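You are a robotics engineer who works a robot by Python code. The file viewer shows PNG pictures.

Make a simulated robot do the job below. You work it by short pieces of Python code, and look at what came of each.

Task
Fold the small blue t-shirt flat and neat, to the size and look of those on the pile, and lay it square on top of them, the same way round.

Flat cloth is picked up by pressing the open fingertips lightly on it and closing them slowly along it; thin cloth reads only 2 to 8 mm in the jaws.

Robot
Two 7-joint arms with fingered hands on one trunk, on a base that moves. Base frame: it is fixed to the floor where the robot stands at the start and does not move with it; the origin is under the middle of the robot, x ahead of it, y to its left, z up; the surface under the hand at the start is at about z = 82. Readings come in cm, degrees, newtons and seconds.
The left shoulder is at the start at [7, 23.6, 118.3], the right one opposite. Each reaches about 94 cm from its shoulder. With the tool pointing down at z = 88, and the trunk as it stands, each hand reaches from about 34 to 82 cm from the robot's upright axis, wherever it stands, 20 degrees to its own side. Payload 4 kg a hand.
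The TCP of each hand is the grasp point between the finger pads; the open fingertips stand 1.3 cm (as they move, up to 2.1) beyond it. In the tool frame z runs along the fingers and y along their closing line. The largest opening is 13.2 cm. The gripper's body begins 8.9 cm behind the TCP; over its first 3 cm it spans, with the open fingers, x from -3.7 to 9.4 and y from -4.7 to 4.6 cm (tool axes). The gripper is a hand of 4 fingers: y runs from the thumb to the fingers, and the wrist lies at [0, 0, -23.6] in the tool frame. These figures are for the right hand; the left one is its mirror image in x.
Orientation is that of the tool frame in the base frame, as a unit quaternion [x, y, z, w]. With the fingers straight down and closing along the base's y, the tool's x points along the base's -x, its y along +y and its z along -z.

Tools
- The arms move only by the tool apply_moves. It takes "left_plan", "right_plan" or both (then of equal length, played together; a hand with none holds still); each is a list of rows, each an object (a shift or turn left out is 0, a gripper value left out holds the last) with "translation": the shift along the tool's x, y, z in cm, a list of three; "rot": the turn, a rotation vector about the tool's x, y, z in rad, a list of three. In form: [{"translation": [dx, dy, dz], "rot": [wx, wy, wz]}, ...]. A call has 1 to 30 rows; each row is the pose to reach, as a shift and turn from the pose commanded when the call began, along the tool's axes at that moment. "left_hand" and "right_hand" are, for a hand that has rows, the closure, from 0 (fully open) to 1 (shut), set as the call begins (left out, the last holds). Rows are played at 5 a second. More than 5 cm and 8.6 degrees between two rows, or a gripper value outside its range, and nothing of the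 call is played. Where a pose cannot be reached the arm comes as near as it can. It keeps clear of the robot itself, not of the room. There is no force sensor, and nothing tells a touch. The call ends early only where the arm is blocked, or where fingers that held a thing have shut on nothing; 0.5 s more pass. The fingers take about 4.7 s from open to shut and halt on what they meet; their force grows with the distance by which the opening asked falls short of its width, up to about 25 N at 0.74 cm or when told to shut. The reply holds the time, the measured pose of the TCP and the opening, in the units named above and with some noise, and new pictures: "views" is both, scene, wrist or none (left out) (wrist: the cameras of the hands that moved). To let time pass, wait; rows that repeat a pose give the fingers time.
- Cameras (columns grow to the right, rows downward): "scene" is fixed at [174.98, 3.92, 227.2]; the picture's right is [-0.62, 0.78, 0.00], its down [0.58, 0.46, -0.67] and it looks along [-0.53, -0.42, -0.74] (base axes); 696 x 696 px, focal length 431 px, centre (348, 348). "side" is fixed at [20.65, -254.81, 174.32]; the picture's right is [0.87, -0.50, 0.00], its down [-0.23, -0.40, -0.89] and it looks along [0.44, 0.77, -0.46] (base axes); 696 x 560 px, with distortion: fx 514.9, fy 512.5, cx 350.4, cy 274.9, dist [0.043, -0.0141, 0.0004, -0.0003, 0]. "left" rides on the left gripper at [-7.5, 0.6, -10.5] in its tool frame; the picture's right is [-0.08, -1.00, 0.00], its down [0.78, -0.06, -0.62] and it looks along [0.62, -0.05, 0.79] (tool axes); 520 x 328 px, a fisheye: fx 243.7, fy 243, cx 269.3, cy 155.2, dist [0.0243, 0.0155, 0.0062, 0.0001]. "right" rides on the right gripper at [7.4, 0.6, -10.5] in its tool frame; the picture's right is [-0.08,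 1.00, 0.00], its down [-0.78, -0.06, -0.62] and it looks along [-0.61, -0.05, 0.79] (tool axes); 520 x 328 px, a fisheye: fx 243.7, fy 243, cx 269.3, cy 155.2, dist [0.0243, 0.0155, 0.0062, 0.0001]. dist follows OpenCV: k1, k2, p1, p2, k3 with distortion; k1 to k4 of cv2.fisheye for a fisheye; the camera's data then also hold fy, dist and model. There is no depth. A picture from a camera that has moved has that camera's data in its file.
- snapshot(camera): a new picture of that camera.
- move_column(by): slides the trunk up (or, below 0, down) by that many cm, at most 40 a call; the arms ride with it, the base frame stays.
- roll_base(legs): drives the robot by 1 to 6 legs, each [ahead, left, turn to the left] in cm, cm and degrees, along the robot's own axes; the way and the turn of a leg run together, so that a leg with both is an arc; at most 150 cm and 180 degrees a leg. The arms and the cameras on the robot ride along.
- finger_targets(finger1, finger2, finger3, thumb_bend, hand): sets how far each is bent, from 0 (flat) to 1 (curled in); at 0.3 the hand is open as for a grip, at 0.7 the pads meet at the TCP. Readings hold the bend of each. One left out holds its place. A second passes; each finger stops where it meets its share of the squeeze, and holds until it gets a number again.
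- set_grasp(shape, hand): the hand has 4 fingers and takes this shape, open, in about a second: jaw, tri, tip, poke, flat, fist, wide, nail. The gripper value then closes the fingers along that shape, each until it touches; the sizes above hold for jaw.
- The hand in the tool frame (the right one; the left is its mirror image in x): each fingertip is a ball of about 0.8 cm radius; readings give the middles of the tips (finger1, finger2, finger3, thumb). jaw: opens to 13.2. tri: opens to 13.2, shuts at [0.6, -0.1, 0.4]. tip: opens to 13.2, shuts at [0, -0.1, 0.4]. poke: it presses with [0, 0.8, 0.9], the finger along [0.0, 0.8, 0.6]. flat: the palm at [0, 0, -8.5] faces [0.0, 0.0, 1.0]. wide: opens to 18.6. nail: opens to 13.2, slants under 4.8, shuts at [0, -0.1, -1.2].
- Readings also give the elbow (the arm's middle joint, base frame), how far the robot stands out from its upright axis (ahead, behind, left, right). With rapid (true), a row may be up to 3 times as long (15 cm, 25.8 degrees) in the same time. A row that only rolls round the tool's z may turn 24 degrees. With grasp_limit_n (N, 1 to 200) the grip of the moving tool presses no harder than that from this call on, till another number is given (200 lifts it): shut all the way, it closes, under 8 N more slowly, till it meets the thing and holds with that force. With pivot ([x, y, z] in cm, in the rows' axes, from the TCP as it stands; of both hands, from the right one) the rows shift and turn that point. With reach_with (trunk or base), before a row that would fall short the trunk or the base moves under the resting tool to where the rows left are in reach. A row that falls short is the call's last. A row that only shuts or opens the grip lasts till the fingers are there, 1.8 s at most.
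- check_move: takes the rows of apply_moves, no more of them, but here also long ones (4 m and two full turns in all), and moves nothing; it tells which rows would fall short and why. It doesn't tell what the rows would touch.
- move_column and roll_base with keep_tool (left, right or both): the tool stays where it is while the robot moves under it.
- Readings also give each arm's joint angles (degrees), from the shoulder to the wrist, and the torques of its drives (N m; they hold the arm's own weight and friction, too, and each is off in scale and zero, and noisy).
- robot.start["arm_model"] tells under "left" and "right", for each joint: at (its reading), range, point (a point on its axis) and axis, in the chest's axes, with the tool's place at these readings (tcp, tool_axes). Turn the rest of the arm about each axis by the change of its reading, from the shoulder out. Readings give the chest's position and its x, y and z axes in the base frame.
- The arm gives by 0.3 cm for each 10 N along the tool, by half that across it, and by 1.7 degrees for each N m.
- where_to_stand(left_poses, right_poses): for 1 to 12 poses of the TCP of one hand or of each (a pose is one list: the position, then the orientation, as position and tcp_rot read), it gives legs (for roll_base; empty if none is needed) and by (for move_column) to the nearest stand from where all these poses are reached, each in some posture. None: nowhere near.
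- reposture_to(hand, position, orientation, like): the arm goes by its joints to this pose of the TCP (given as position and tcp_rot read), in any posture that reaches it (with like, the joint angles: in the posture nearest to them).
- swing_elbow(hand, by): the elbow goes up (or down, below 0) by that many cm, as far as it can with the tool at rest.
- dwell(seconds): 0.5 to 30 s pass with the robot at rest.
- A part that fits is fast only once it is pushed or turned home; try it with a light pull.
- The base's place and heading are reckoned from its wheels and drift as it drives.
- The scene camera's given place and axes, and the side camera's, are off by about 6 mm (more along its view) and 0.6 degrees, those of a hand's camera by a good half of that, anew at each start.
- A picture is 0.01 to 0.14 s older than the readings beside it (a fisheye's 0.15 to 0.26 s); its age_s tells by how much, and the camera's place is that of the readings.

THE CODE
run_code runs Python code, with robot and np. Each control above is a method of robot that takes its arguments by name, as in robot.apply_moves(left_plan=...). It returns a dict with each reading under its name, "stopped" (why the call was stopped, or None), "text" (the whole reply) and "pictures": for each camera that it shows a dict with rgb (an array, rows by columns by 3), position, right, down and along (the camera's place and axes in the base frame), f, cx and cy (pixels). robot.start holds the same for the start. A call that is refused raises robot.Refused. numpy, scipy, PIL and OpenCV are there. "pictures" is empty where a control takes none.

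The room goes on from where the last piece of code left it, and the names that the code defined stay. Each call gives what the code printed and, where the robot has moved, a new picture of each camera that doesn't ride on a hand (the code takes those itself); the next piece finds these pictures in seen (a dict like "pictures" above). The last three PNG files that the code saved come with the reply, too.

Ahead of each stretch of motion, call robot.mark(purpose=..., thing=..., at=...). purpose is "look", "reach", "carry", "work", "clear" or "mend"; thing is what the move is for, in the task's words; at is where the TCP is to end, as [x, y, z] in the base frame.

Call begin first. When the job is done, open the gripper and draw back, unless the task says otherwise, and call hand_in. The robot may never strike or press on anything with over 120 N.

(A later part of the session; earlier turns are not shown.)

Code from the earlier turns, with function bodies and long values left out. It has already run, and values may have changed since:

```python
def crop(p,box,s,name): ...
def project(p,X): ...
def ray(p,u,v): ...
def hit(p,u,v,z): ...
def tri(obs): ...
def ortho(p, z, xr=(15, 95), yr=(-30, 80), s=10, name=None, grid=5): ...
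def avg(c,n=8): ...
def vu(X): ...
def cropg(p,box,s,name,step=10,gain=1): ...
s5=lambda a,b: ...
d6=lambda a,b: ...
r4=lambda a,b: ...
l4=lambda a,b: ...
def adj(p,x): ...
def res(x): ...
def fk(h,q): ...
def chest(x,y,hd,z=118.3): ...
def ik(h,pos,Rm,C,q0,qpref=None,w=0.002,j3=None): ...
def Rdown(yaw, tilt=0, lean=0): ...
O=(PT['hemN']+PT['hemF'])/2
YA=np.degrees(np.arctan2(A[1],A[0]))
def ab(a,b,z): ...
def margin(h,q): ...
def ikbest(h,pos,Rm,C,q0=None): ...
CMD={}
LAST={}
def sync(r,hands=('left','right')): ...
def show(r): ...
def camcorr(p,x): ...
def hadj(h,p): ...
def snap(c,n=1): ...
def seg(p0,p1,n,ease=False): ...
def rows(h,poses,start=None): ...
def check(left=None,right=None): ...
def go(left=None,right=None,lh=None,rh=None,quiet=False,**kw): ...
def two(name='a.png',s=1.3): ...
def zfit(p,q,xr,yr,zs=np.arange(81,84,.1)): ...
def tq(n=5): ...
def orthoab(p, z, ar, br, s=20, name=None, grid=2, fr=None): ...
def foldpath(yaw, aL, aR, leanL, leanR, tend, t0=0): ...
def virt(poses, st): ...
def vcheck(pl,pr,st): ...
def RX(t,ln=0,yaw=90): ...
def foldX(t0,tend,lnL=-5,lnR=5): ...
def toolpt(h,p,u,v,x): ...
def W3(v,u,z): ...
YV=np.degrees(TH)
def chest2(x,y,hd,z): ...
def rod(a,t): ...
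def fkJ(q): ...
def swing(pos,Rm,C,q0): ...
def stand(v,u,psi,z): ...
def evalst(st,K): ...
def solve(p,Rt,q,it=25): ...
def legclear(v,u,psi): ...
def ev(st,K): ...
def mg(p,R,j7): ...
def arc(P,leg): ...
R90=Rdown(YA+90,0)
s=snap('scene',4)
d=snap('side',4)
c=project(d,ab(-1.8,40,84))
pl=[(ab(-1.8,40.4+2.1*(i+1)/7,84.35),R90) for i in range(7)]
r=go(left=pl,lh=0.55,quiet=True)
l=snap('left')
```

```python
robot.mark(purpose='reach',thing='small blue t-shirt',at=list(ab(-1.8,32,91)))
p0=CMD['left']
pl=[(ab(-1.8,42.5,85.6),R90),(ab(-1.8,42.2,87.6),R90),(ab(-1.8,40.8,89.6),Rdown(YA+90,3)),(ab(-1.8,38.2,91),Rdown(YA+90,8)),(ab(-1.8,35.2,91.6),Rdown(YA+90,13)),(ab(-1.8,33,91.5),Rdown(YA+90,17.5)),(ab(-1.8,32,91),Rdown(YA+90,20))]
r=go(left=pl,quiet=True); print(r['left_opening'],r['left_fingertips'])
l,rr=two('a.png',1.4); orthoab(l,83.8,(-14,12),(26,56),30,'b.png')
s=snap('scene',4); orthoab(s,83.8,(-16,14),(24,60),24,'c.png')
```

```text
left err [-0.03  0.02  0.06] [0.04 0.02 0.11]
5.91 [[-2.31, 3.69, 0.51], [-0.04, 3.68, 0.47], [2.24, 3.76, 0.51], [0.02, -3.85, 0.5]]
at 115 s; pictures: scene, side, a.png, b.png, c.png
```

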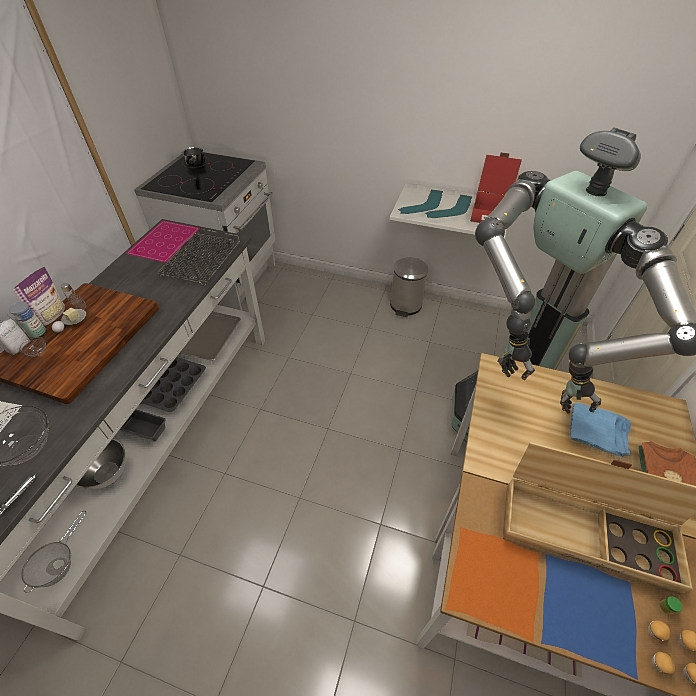

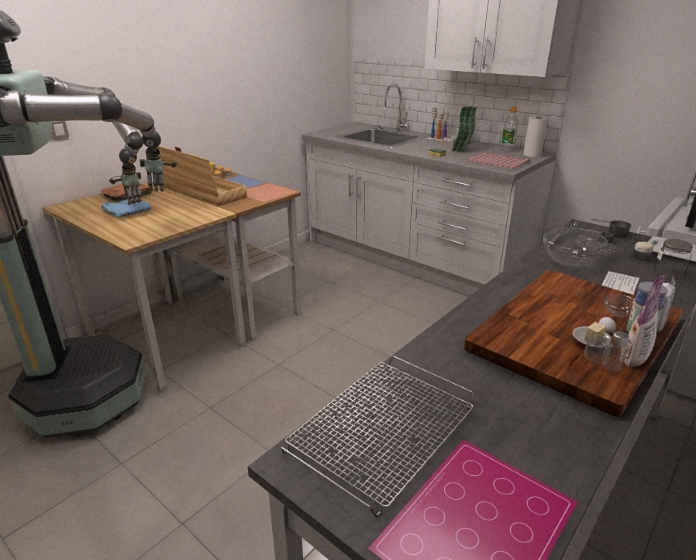

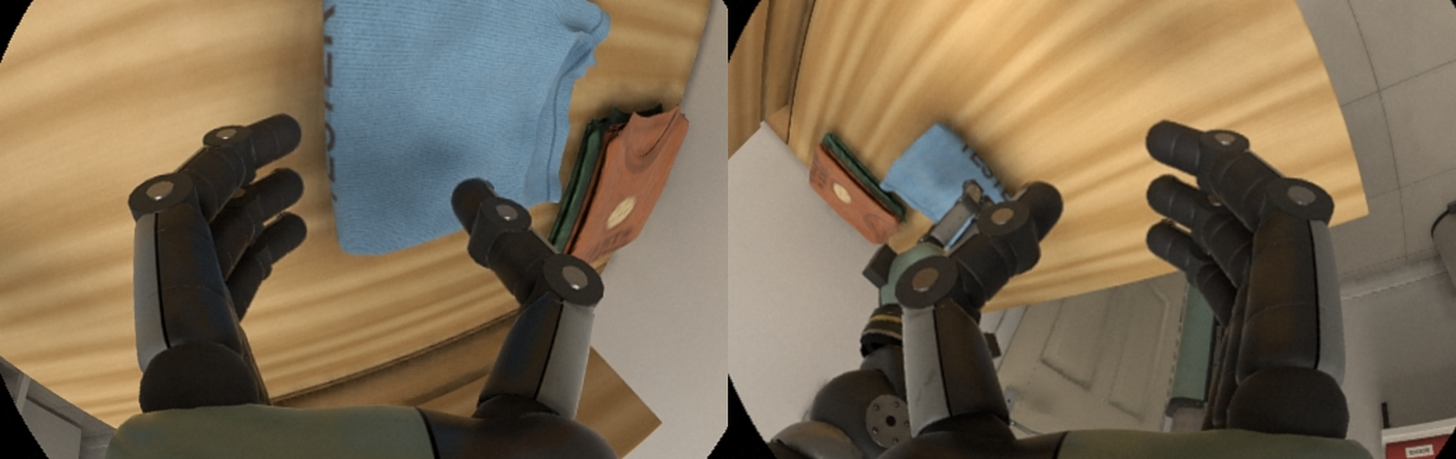

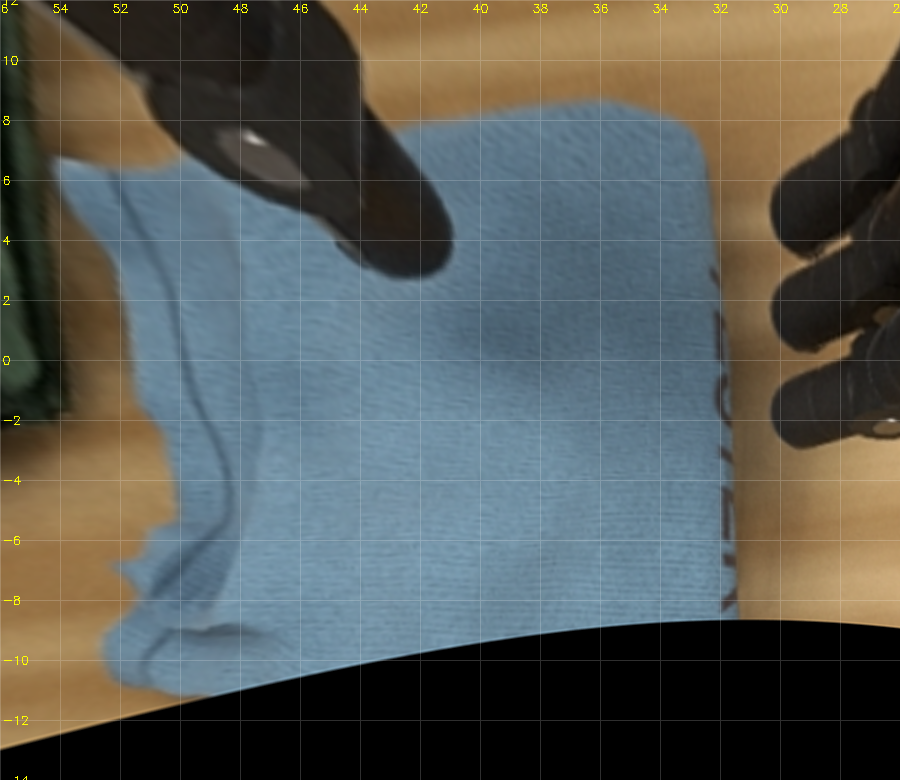

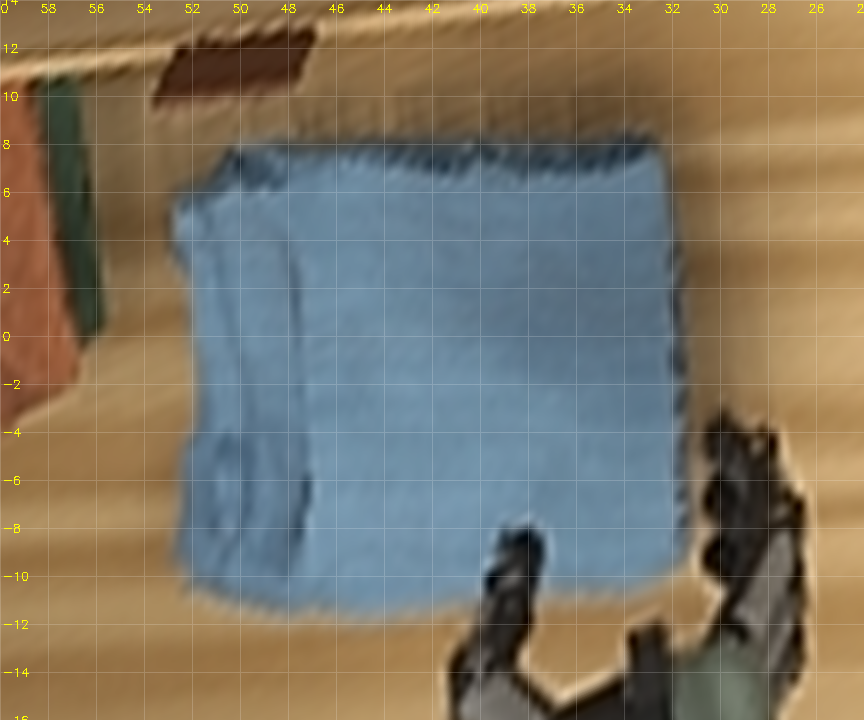

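```python
YG=YA+92.5
RG20=Rdown(YG,20)
robot.mark(purpose='reach',thing='small blue t-shirt',at=list(ab(-1.6,33.1,84.45)))
pl=[(ab(-1.75,32.1,89.3),Rdown(YA+91,20)),(ab(-1.7,32.4,87.4),Rdown(YA+92,20)),(ab(-1.6,32.8,85.8),RG20),(ab(-1.6,33.0,84.9),RG20),(ab(-1.6,33.1,84.5),RG20)]
r=go(left=pl,lh=0.70,quiet=True); print(r['left_opening'],r['left_fingertips'])
l=snap('left'); crop(l,(100,0,460,300),3,'a.png')
d=snap('side',4); crop(d,(85,150,175,235),9,'b.png')
rr=snap('right',3); crop(rr,(70,60,250,220),5,'c.png')
```

```text
left err [0.03 0.   0.14] [ 0.22 -0.02 -0.05]
3.96 [[-2.38, 2.82, 0.54], [0.05, 2.82, 0.48], [2.26, 2.74, 0.56], [0.03, -2.88, 0.36]]
at 117 s; pictures: scene, side, a.png, b.png, c.png
```

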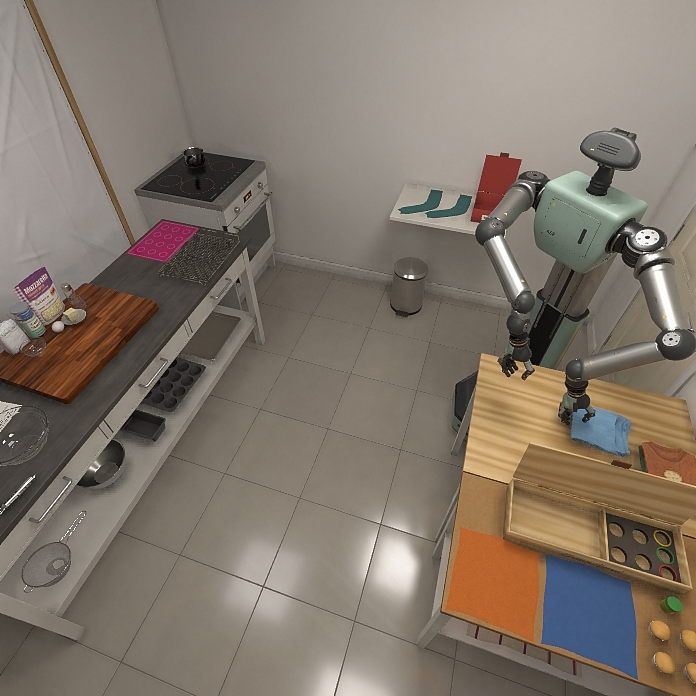

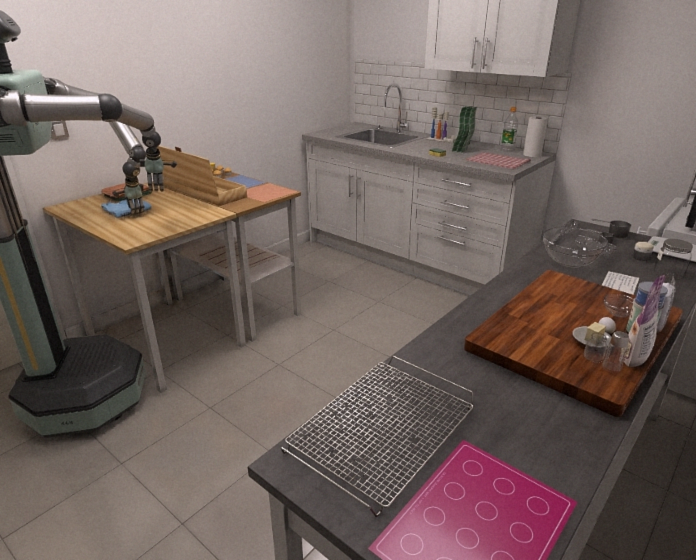

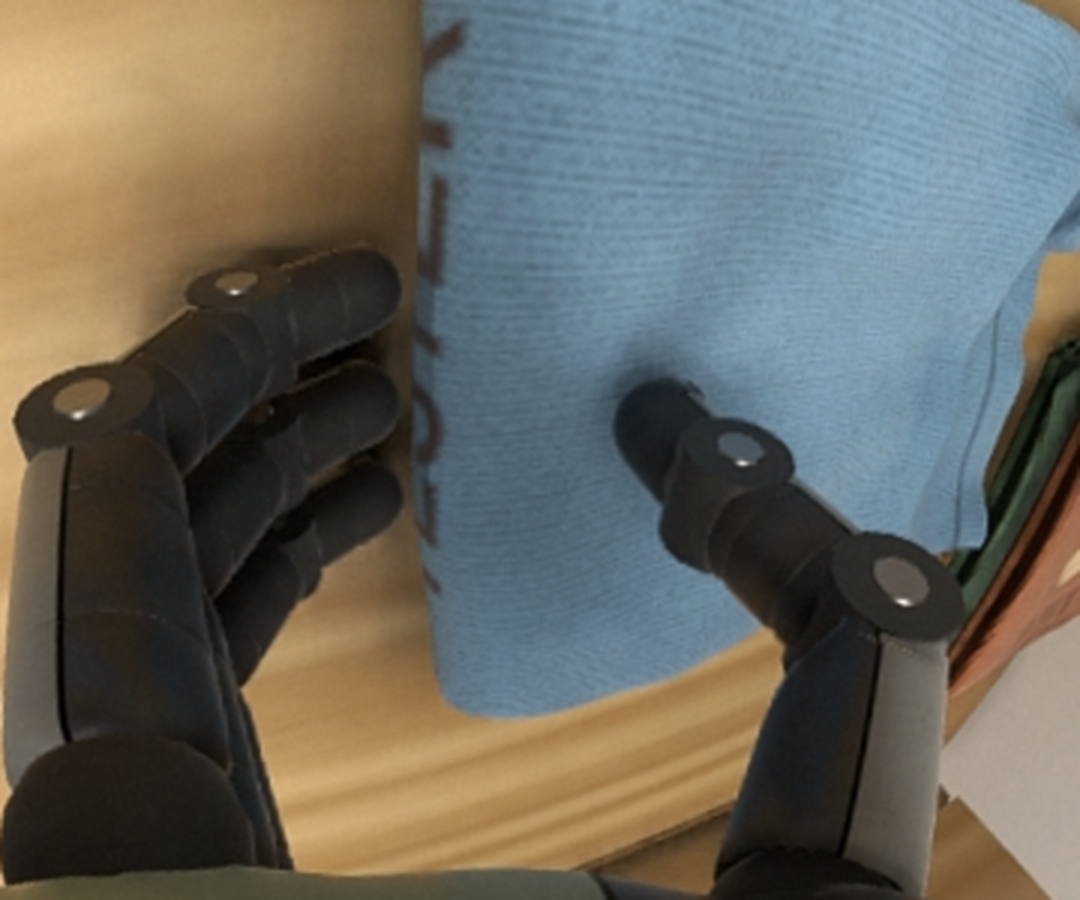

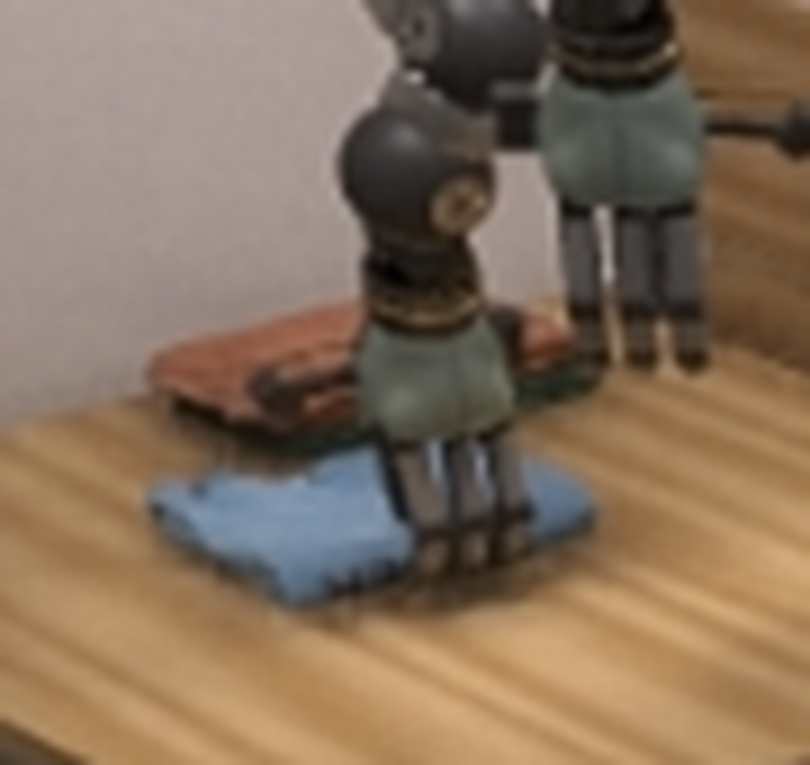

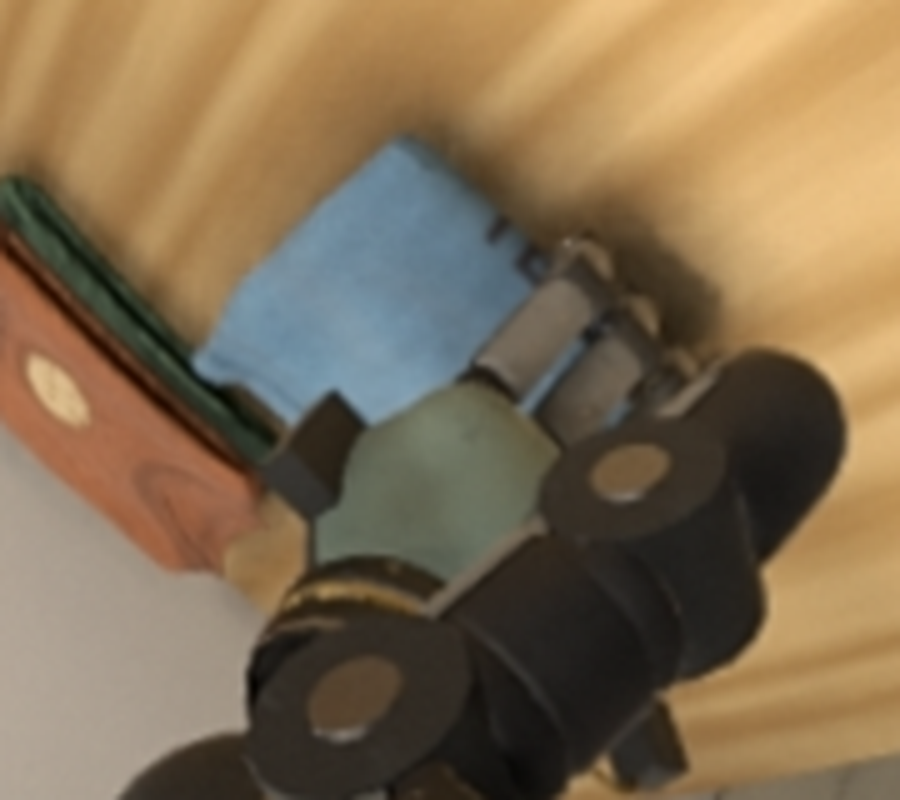

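```python
def byfinger(a,b,z,t,y,yaw=YG):
    R=Rdown(yaw,t); return (ab(a,b,z)-R@np.array([0,y,0.5]),R)
robot.mark(purpose='reach',thing='small blue t-shirt',at=list(byfinger(-1.55,32.3,83.05,14,2.0)[0]))
pl=[byfinger(-1.5,30.8,83.07,15,2.8),byfinger(-1.5,30.9,83.05,10,2.8)]
r=go(left=pl,quiet=True); print(r['left_opening'],r['left_fingertips'])
pl=[byfinger(-1.5-0.02*i,30.9+1.4*i/4,83.05,10+4*i/4,2.8-0.8*i/4) for i in range(1,5)]
r=go(left=pl,lh=0.82,quiet=True); print(r['left_opening'],r['left_fingertips'])
l=snap('left'); crop(l,(100,0,460,300),3,'a.png')
rr=snap('right',3); crop(rr,(70,60,250,220),5,'c.png')
```

```text
left err [-0.02 -0.03  0.18] [ 0.07 -0.03  0.12]
3.96 [[-2.38, 2.82, 0.54], [0.05, 2.82, 0.48], [2.26, 2.74, 0.56], [0.03, -2.88, 0.36]]
left err [ 0.02 -0.04  0.08] [-0.21 -0.02  0.19]
2.37 [[-2.32, 1.79, 0.41], [0.04, 1.94, 0.41], [2.36, 1.8, 0.46], [-0.03, -1.57, 0.19]]
at 120 s; pictures: scene, side, a.png, c.png
```

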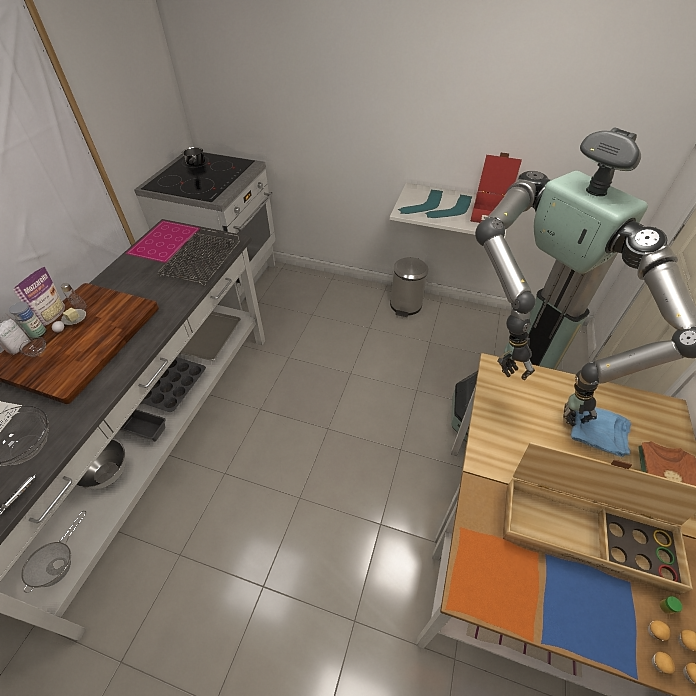

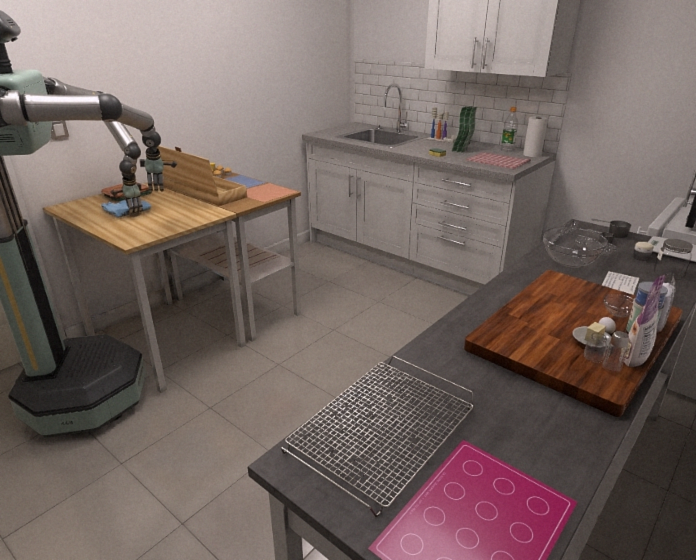

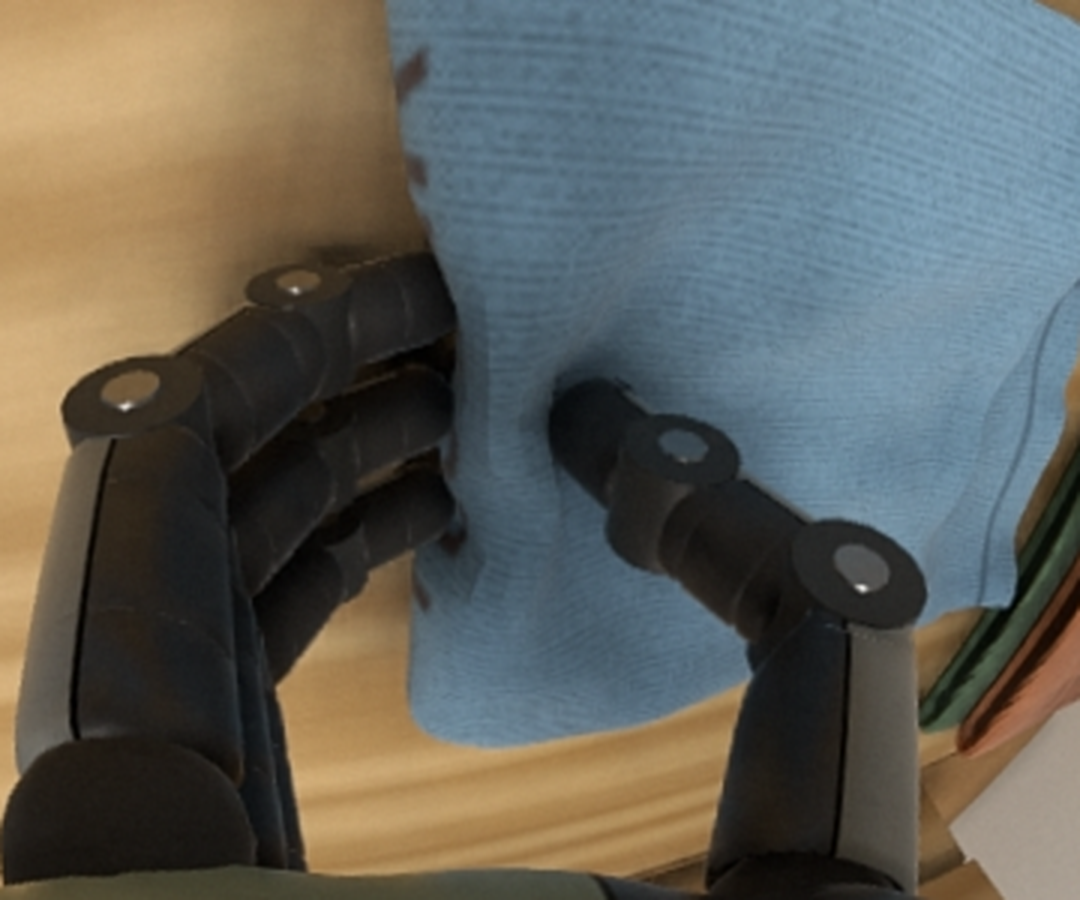

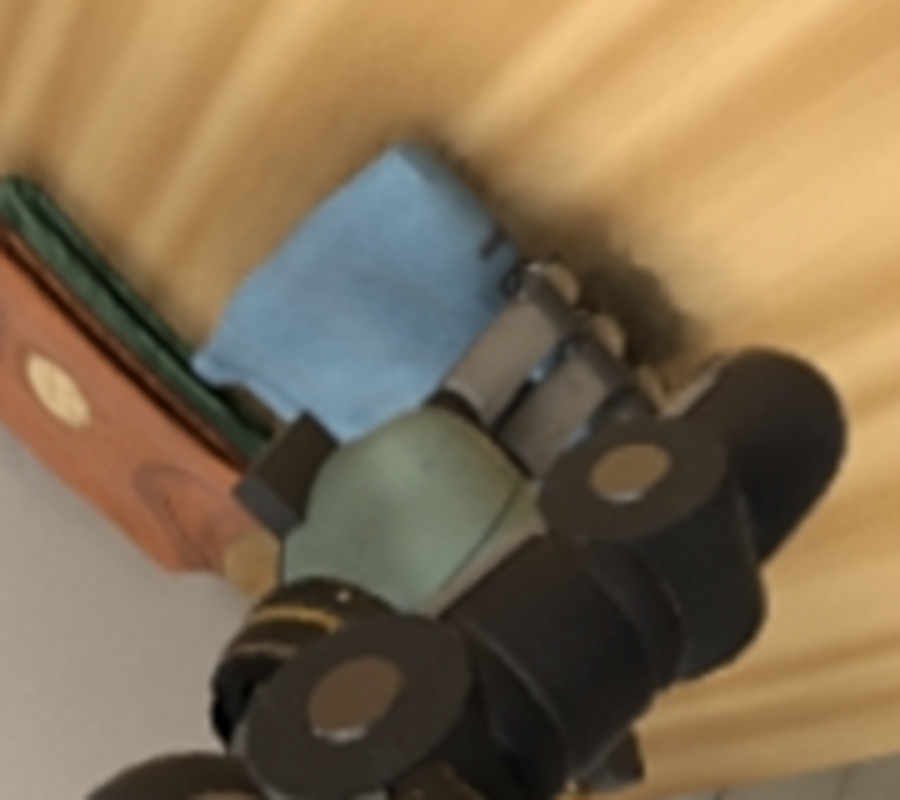

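```python
pl=[byfinger(-1.58-0.012*i,32.3+1.3*i/5,83.05,14+5*i/5,2.0-0.9*i/5) for i in range(1,6)]
pl+= [pl[-1]]*2
r=go(left=pl,lh=1.0,quiet=True,grasp_limit_n=7); print(r['left_opening'],r['left_fingertips'],r['left_bend'])
l=snap('left'); crop(l,(100,0,460,300),3,'a.png')
rr=snap('right',3); crop(rr,(70,60,250,220),5,'c.png')
```

```text
left err [0.   0.01 0.1 ] [ 0.05 -0.08  0.26]
0.92 [[-2.32, 1.03, 0.35], [-0.06, 1.07, 0.54], [2.27, 1.0, 0.39], [-0.02, -1.01, 0.22]] [0.69, 0.68, 0.69, 0.68]
at 122 s; pictures: scene, side, a.png, c.png
```

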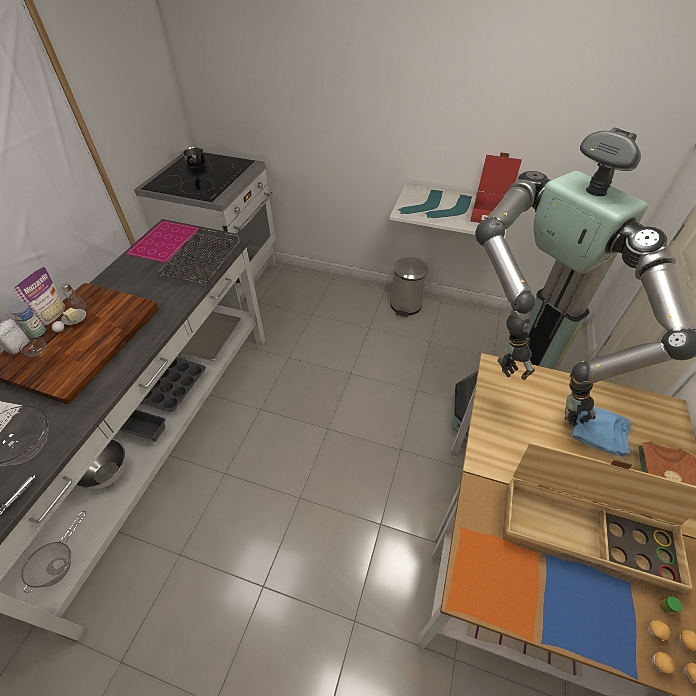

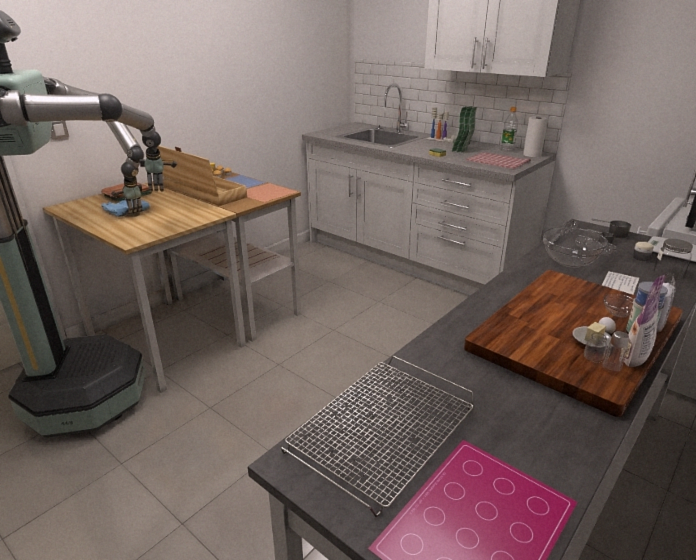

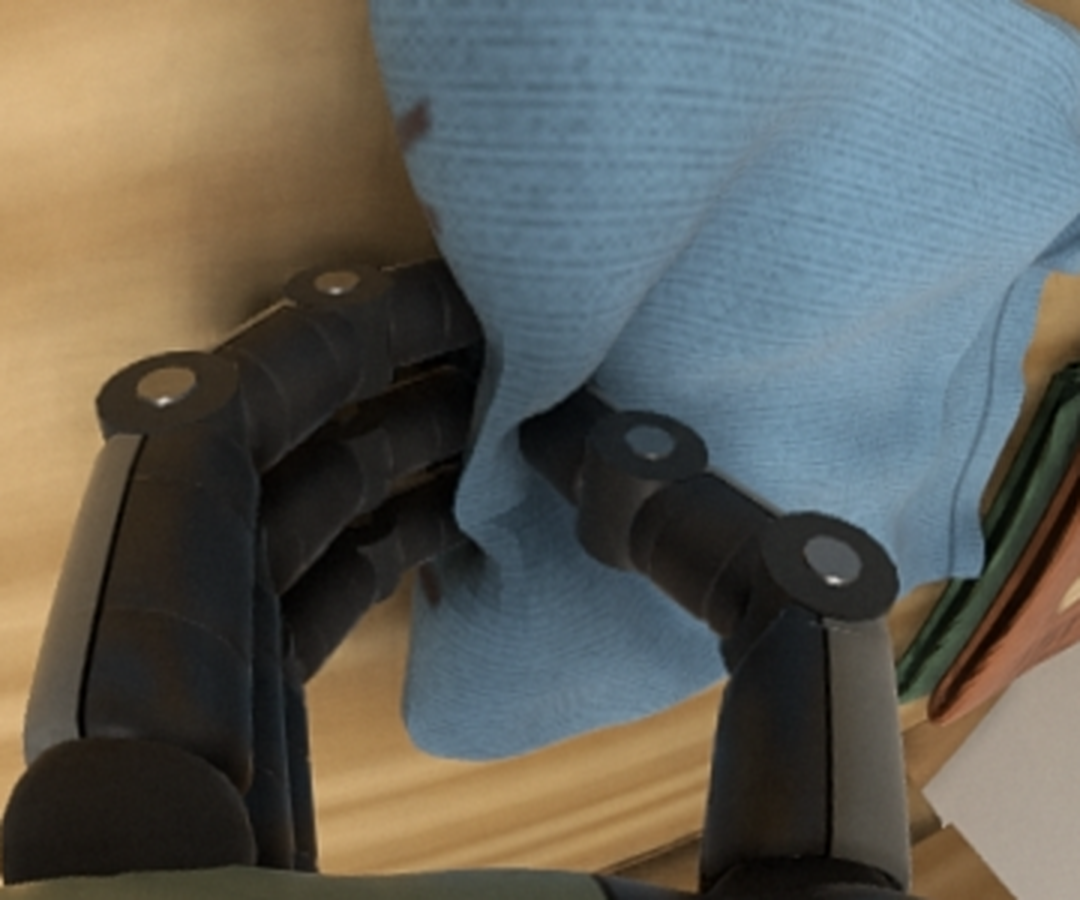

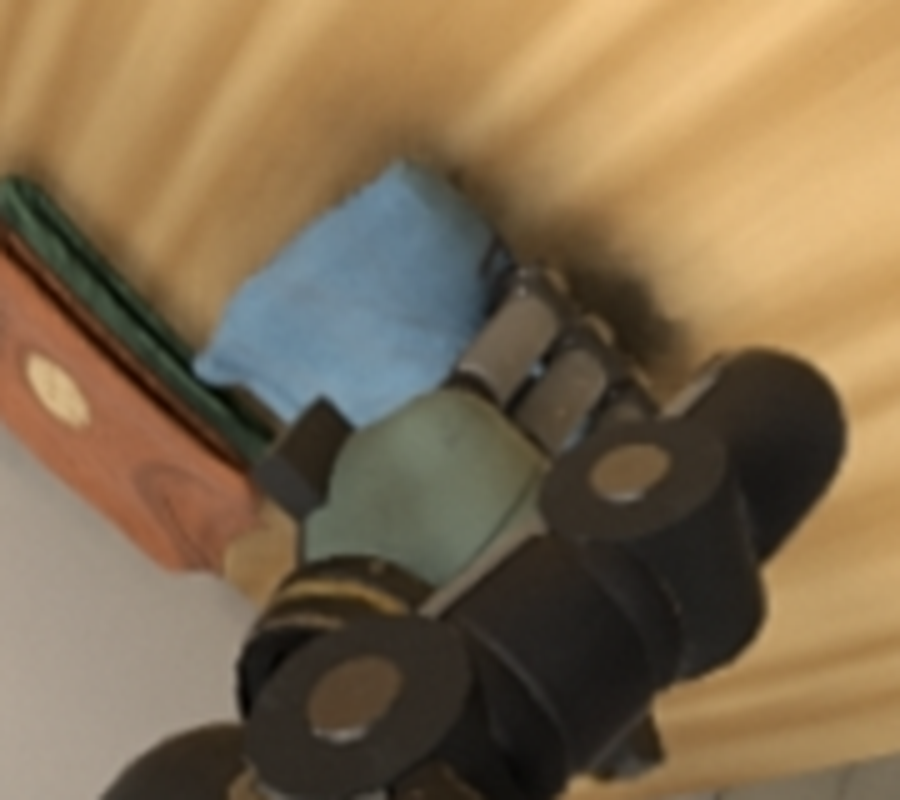

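```python
from scipy.interpolate import CubicSpline, PchipInterpolator
robot.mark(purpose='carry',thing='small blue t-shirt',at=list(W3(69.5,31,89.5)))
print(CMD['left'][0]-O)
def spl(keys,n,ease=True):
    # keys: list of (pos,yaw,tilt); arc-length parametrised pchip
    P=np.array([list(k[0])+[k[1],k[2]] for k in keys],float)
    dd=np.r_[0,np.cumsum(np.linalg.norm(np.diff(P*[1,1,1,.45,.45],axis=0),axis=1))]
    f=PchipInterpolator(dd/dd[-1],P); out=[]
    for i in range(1,n+1):
        t=i/n
        if ease: t=0.5*t+0.5*(3*t*t-2*t**3)
        q=f(t); out.append((q[:3],Rdown(q[3],q[4])))
    return out
pl=spl([(CMD['left'][0],YG,19),(ab(-1.7,35,89),YG,16),(ab(-1.8,36.3,95),YG,10)],8)
r=go(left=pl,quiet=True); print(r['left_opening'],r['left_fingertips'],r['left_bend'])
l=snap('left'); crop(l,(0,0,520,328),2,'a.png')
d=snap('side',4); crop(d,(85,140,175,235),9,'b.png')
rr=snap('right',3); crop(rr,(50,60,250,240),5,'c.png')
```

```text
[-9.02 33.32  1.42]
left err [-0.03 -0.04  0.08] [ 0.18 -0.01  0.01]
0.64 [[-2.33, 0.77, 0.4], [-0.06, 1.07, 0.54], [2.31, 0.88, 0.39], [0.04, -0.9, 0.28]] [0.7, 0.68, 0.7, 0.69]
at 124 s; pictures: scene, side, a.png, b.png, c.png
```

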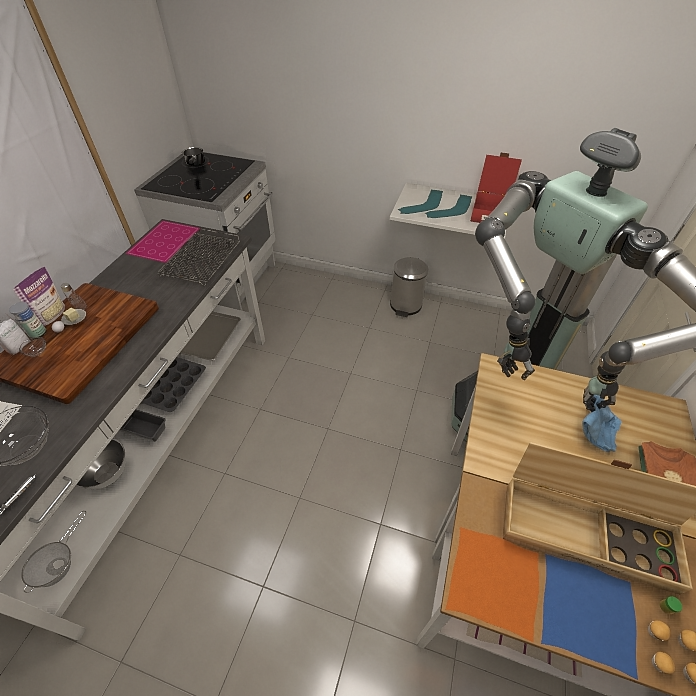

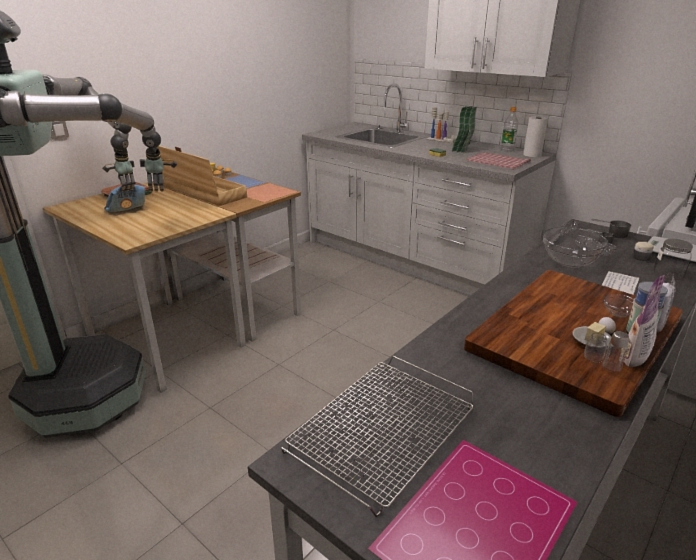

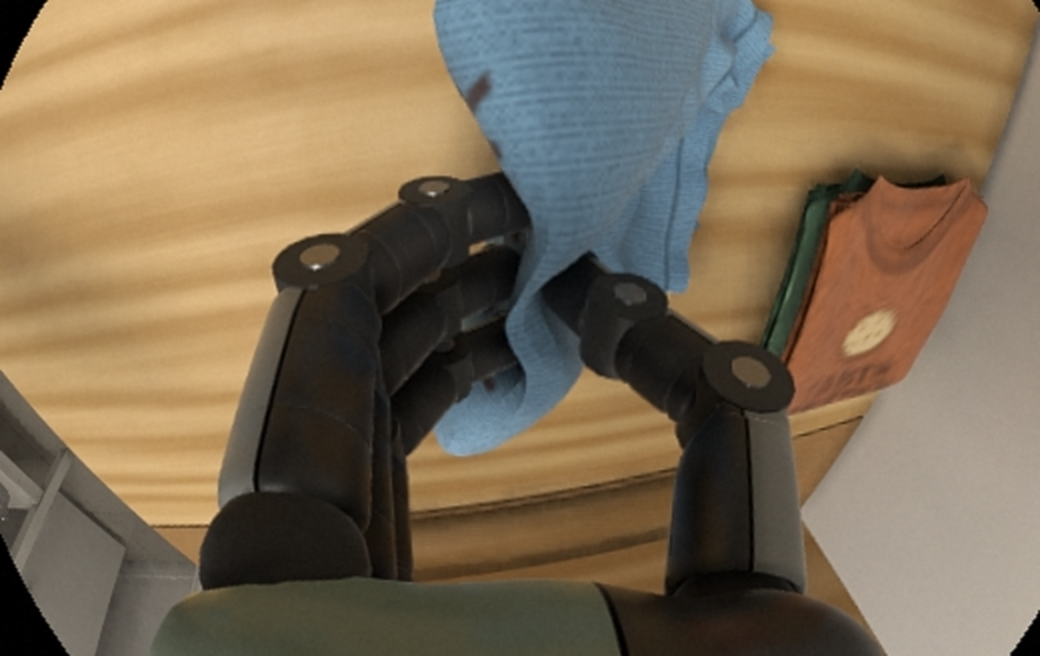

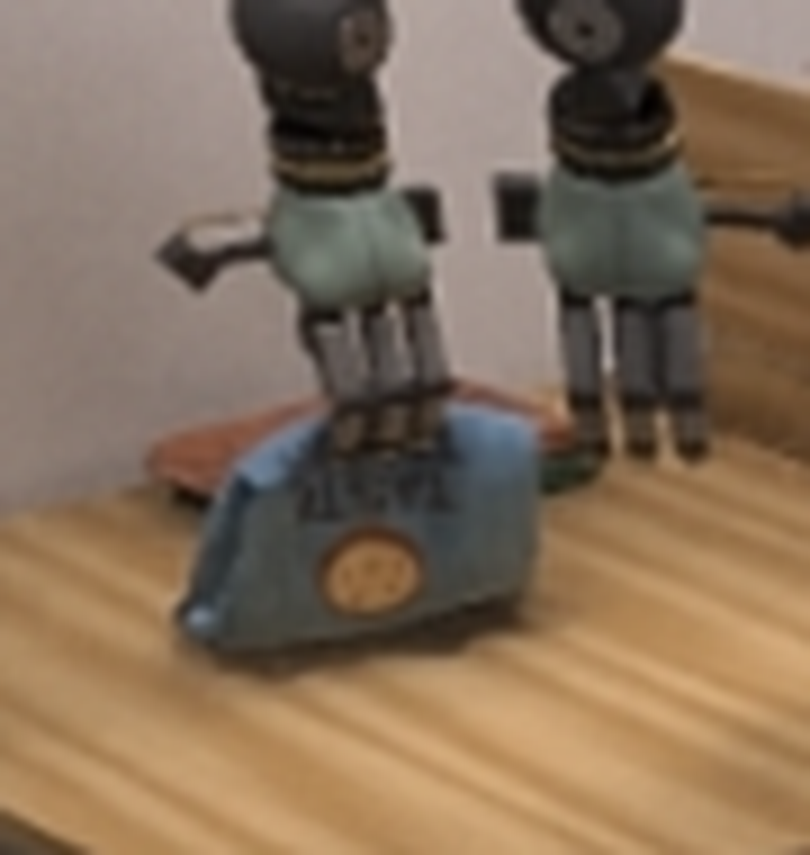

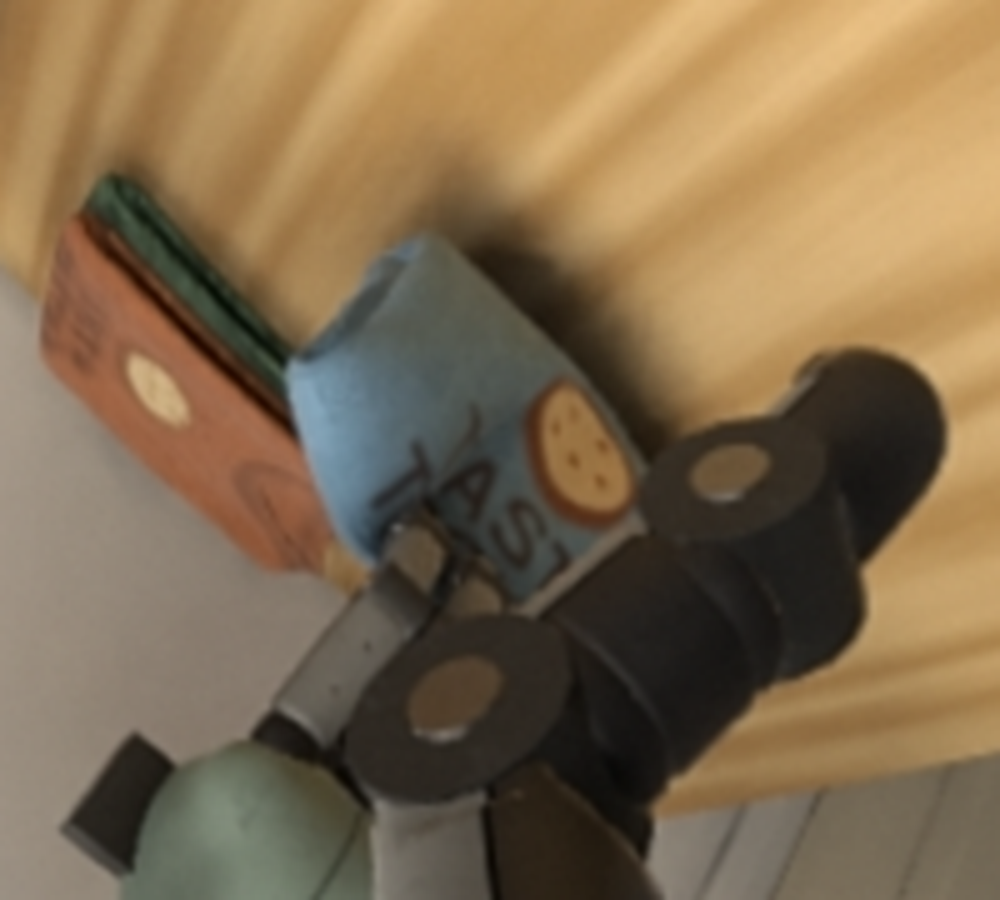

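```python
print(vu(ab(-1.8,39,104)))
pl=spl([(CMD['left'][0],YG,10),(ab(-1.8,38.6,103),YG-3,1),(W3(51,9,108),YV+70,0)],9)
c=check(left=pl)
r=go(left=pl,quiet=True); print(r['left_opening'],r['left_fingertips'],vu(np.array(r['left_elbow'])))
s=snap('scene',4); crop(s,(540,320,696,490),6,'a.png')
d=snap('side',4); crop(d,(85,130,175,225),9,'b.png')
rr=snap('right',3); crop(rr,(30,80,250,290),4.5,'c.png')
```

```text
[ 50.1    5.47 104.  ]
every row is in reach
left fingertips at the last pose, as now bent (base frame): [[42.6, 24.8, 107.7], [44.9, 24.5, 107.6], [47.2, 24.8, 107.7], [44.9, 26.5, 107.9]]
left err [-0.04 -0.08  0.12] [-0.11  0.    0.07]
0.41 [[-2.36, 0.65, 0.38], [-0.05, 1.27, 0.52], [2.32, 0.75, 0.46], [0.04, -0.9, 0.28]] [ 33.93  30.66 146.49]
at 128 s; pictures: scene, side, a.png, b.png, c.png
```

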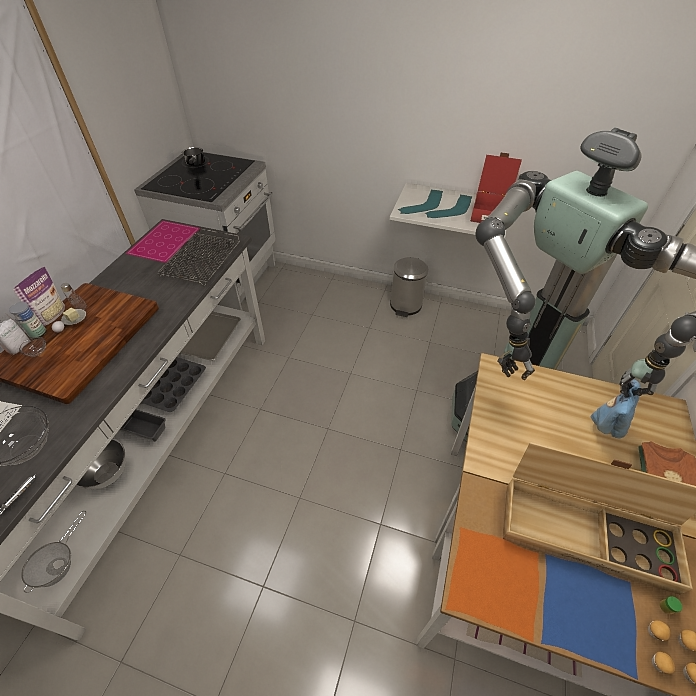

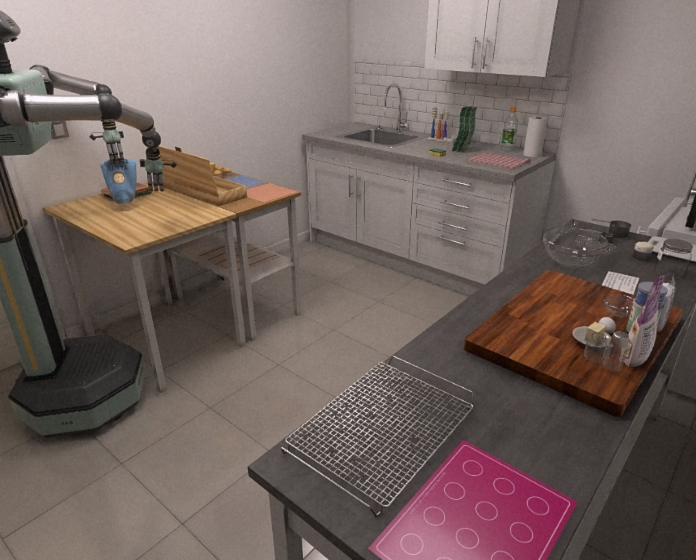

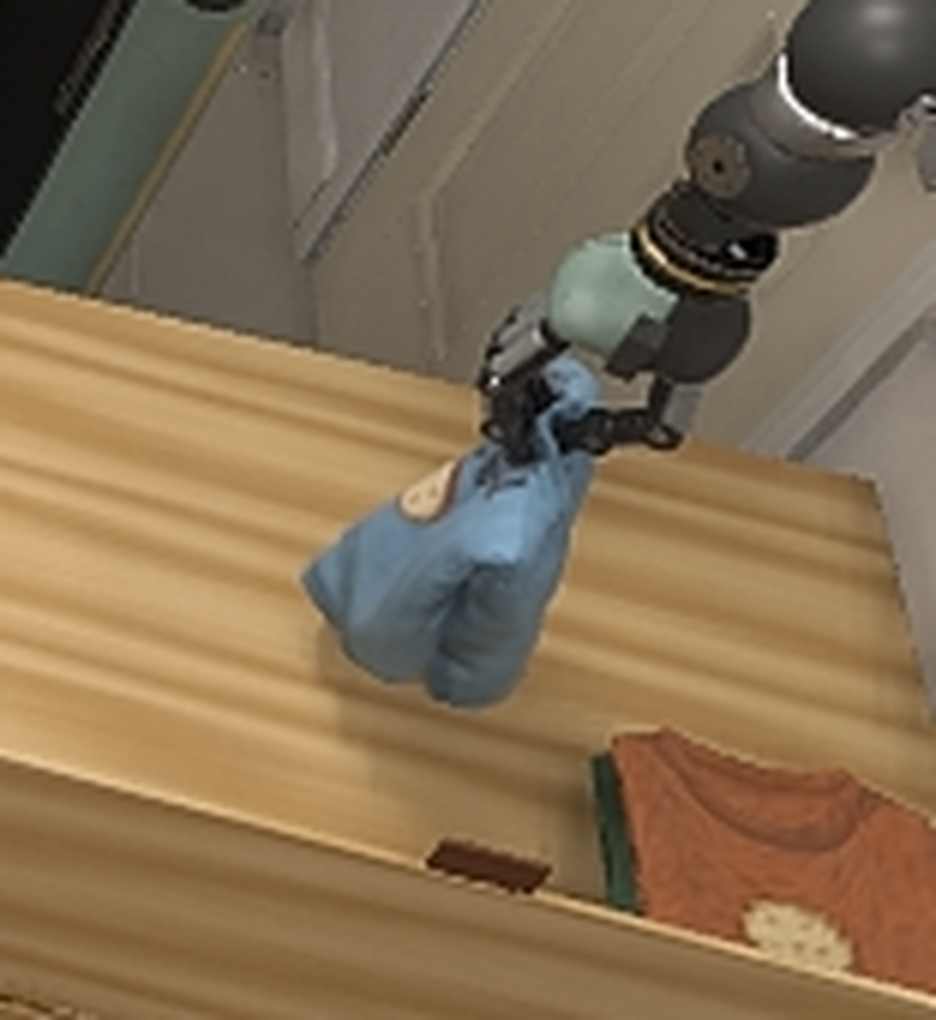

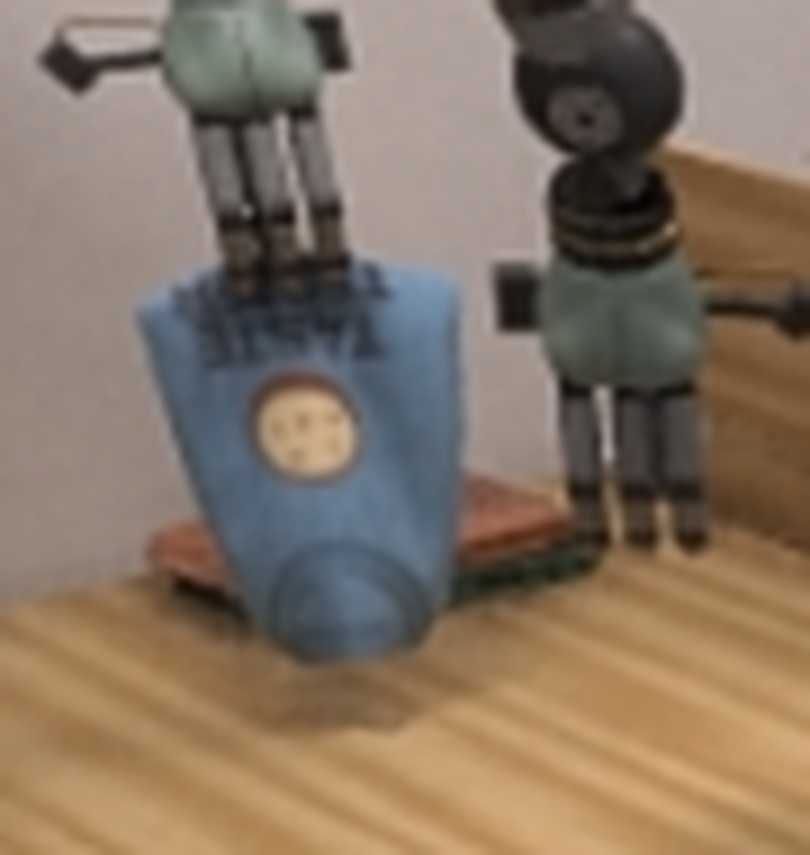

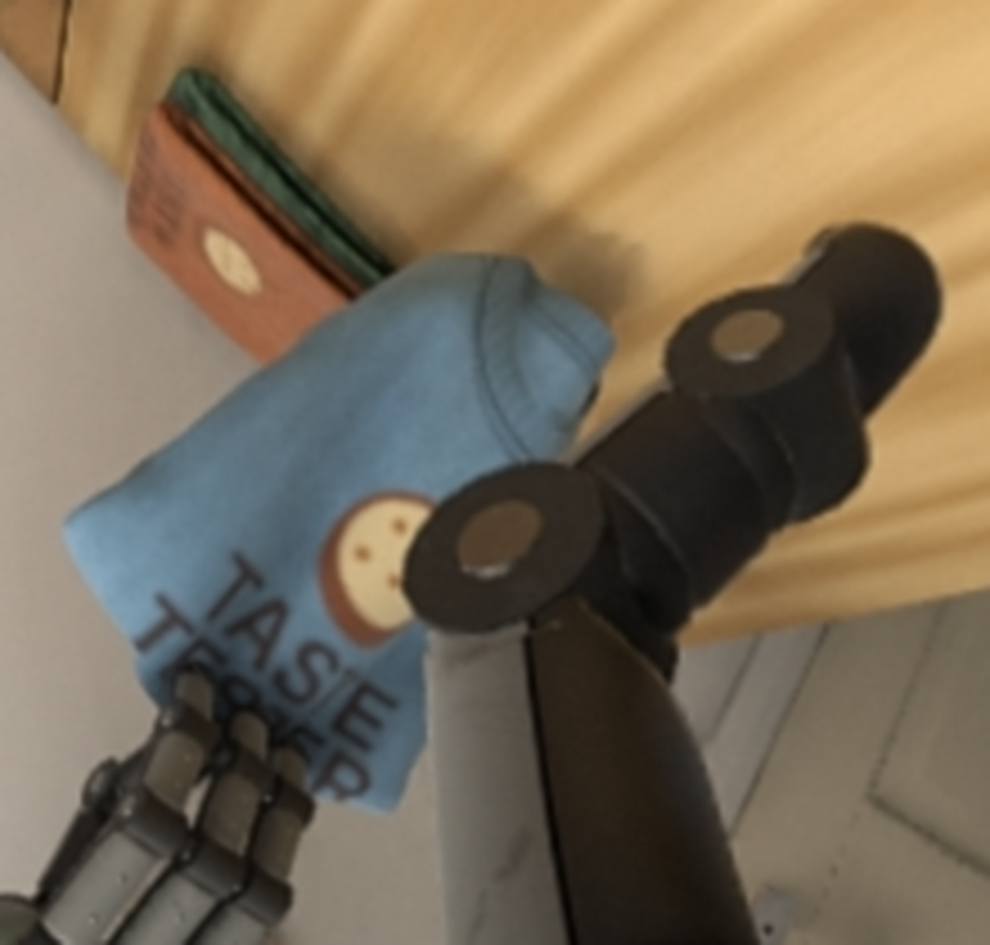

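```python
l=snap('left',2); crop(l,(0,0,520,328),2,'a.png')
s=snap('scene',8); cropg(s,(580,375,660,450),12,'b.png',step=5)
d=snap('side',8); cropg(d,(92,150,147,212),15,'c.png',step=5,gain=1.4)
print(vu(s['position']),vu(d['position']),vu(rr['position']),vu(l['position']))
```

```text
[165.69 -55.22 227.19] [ -66.55 -246.94  174.68] [ 55.06 -34.27 111.2 ] [ 43.68  10.92 118.58]
at 128 s; pictures: a.png, b.png, c.png
```

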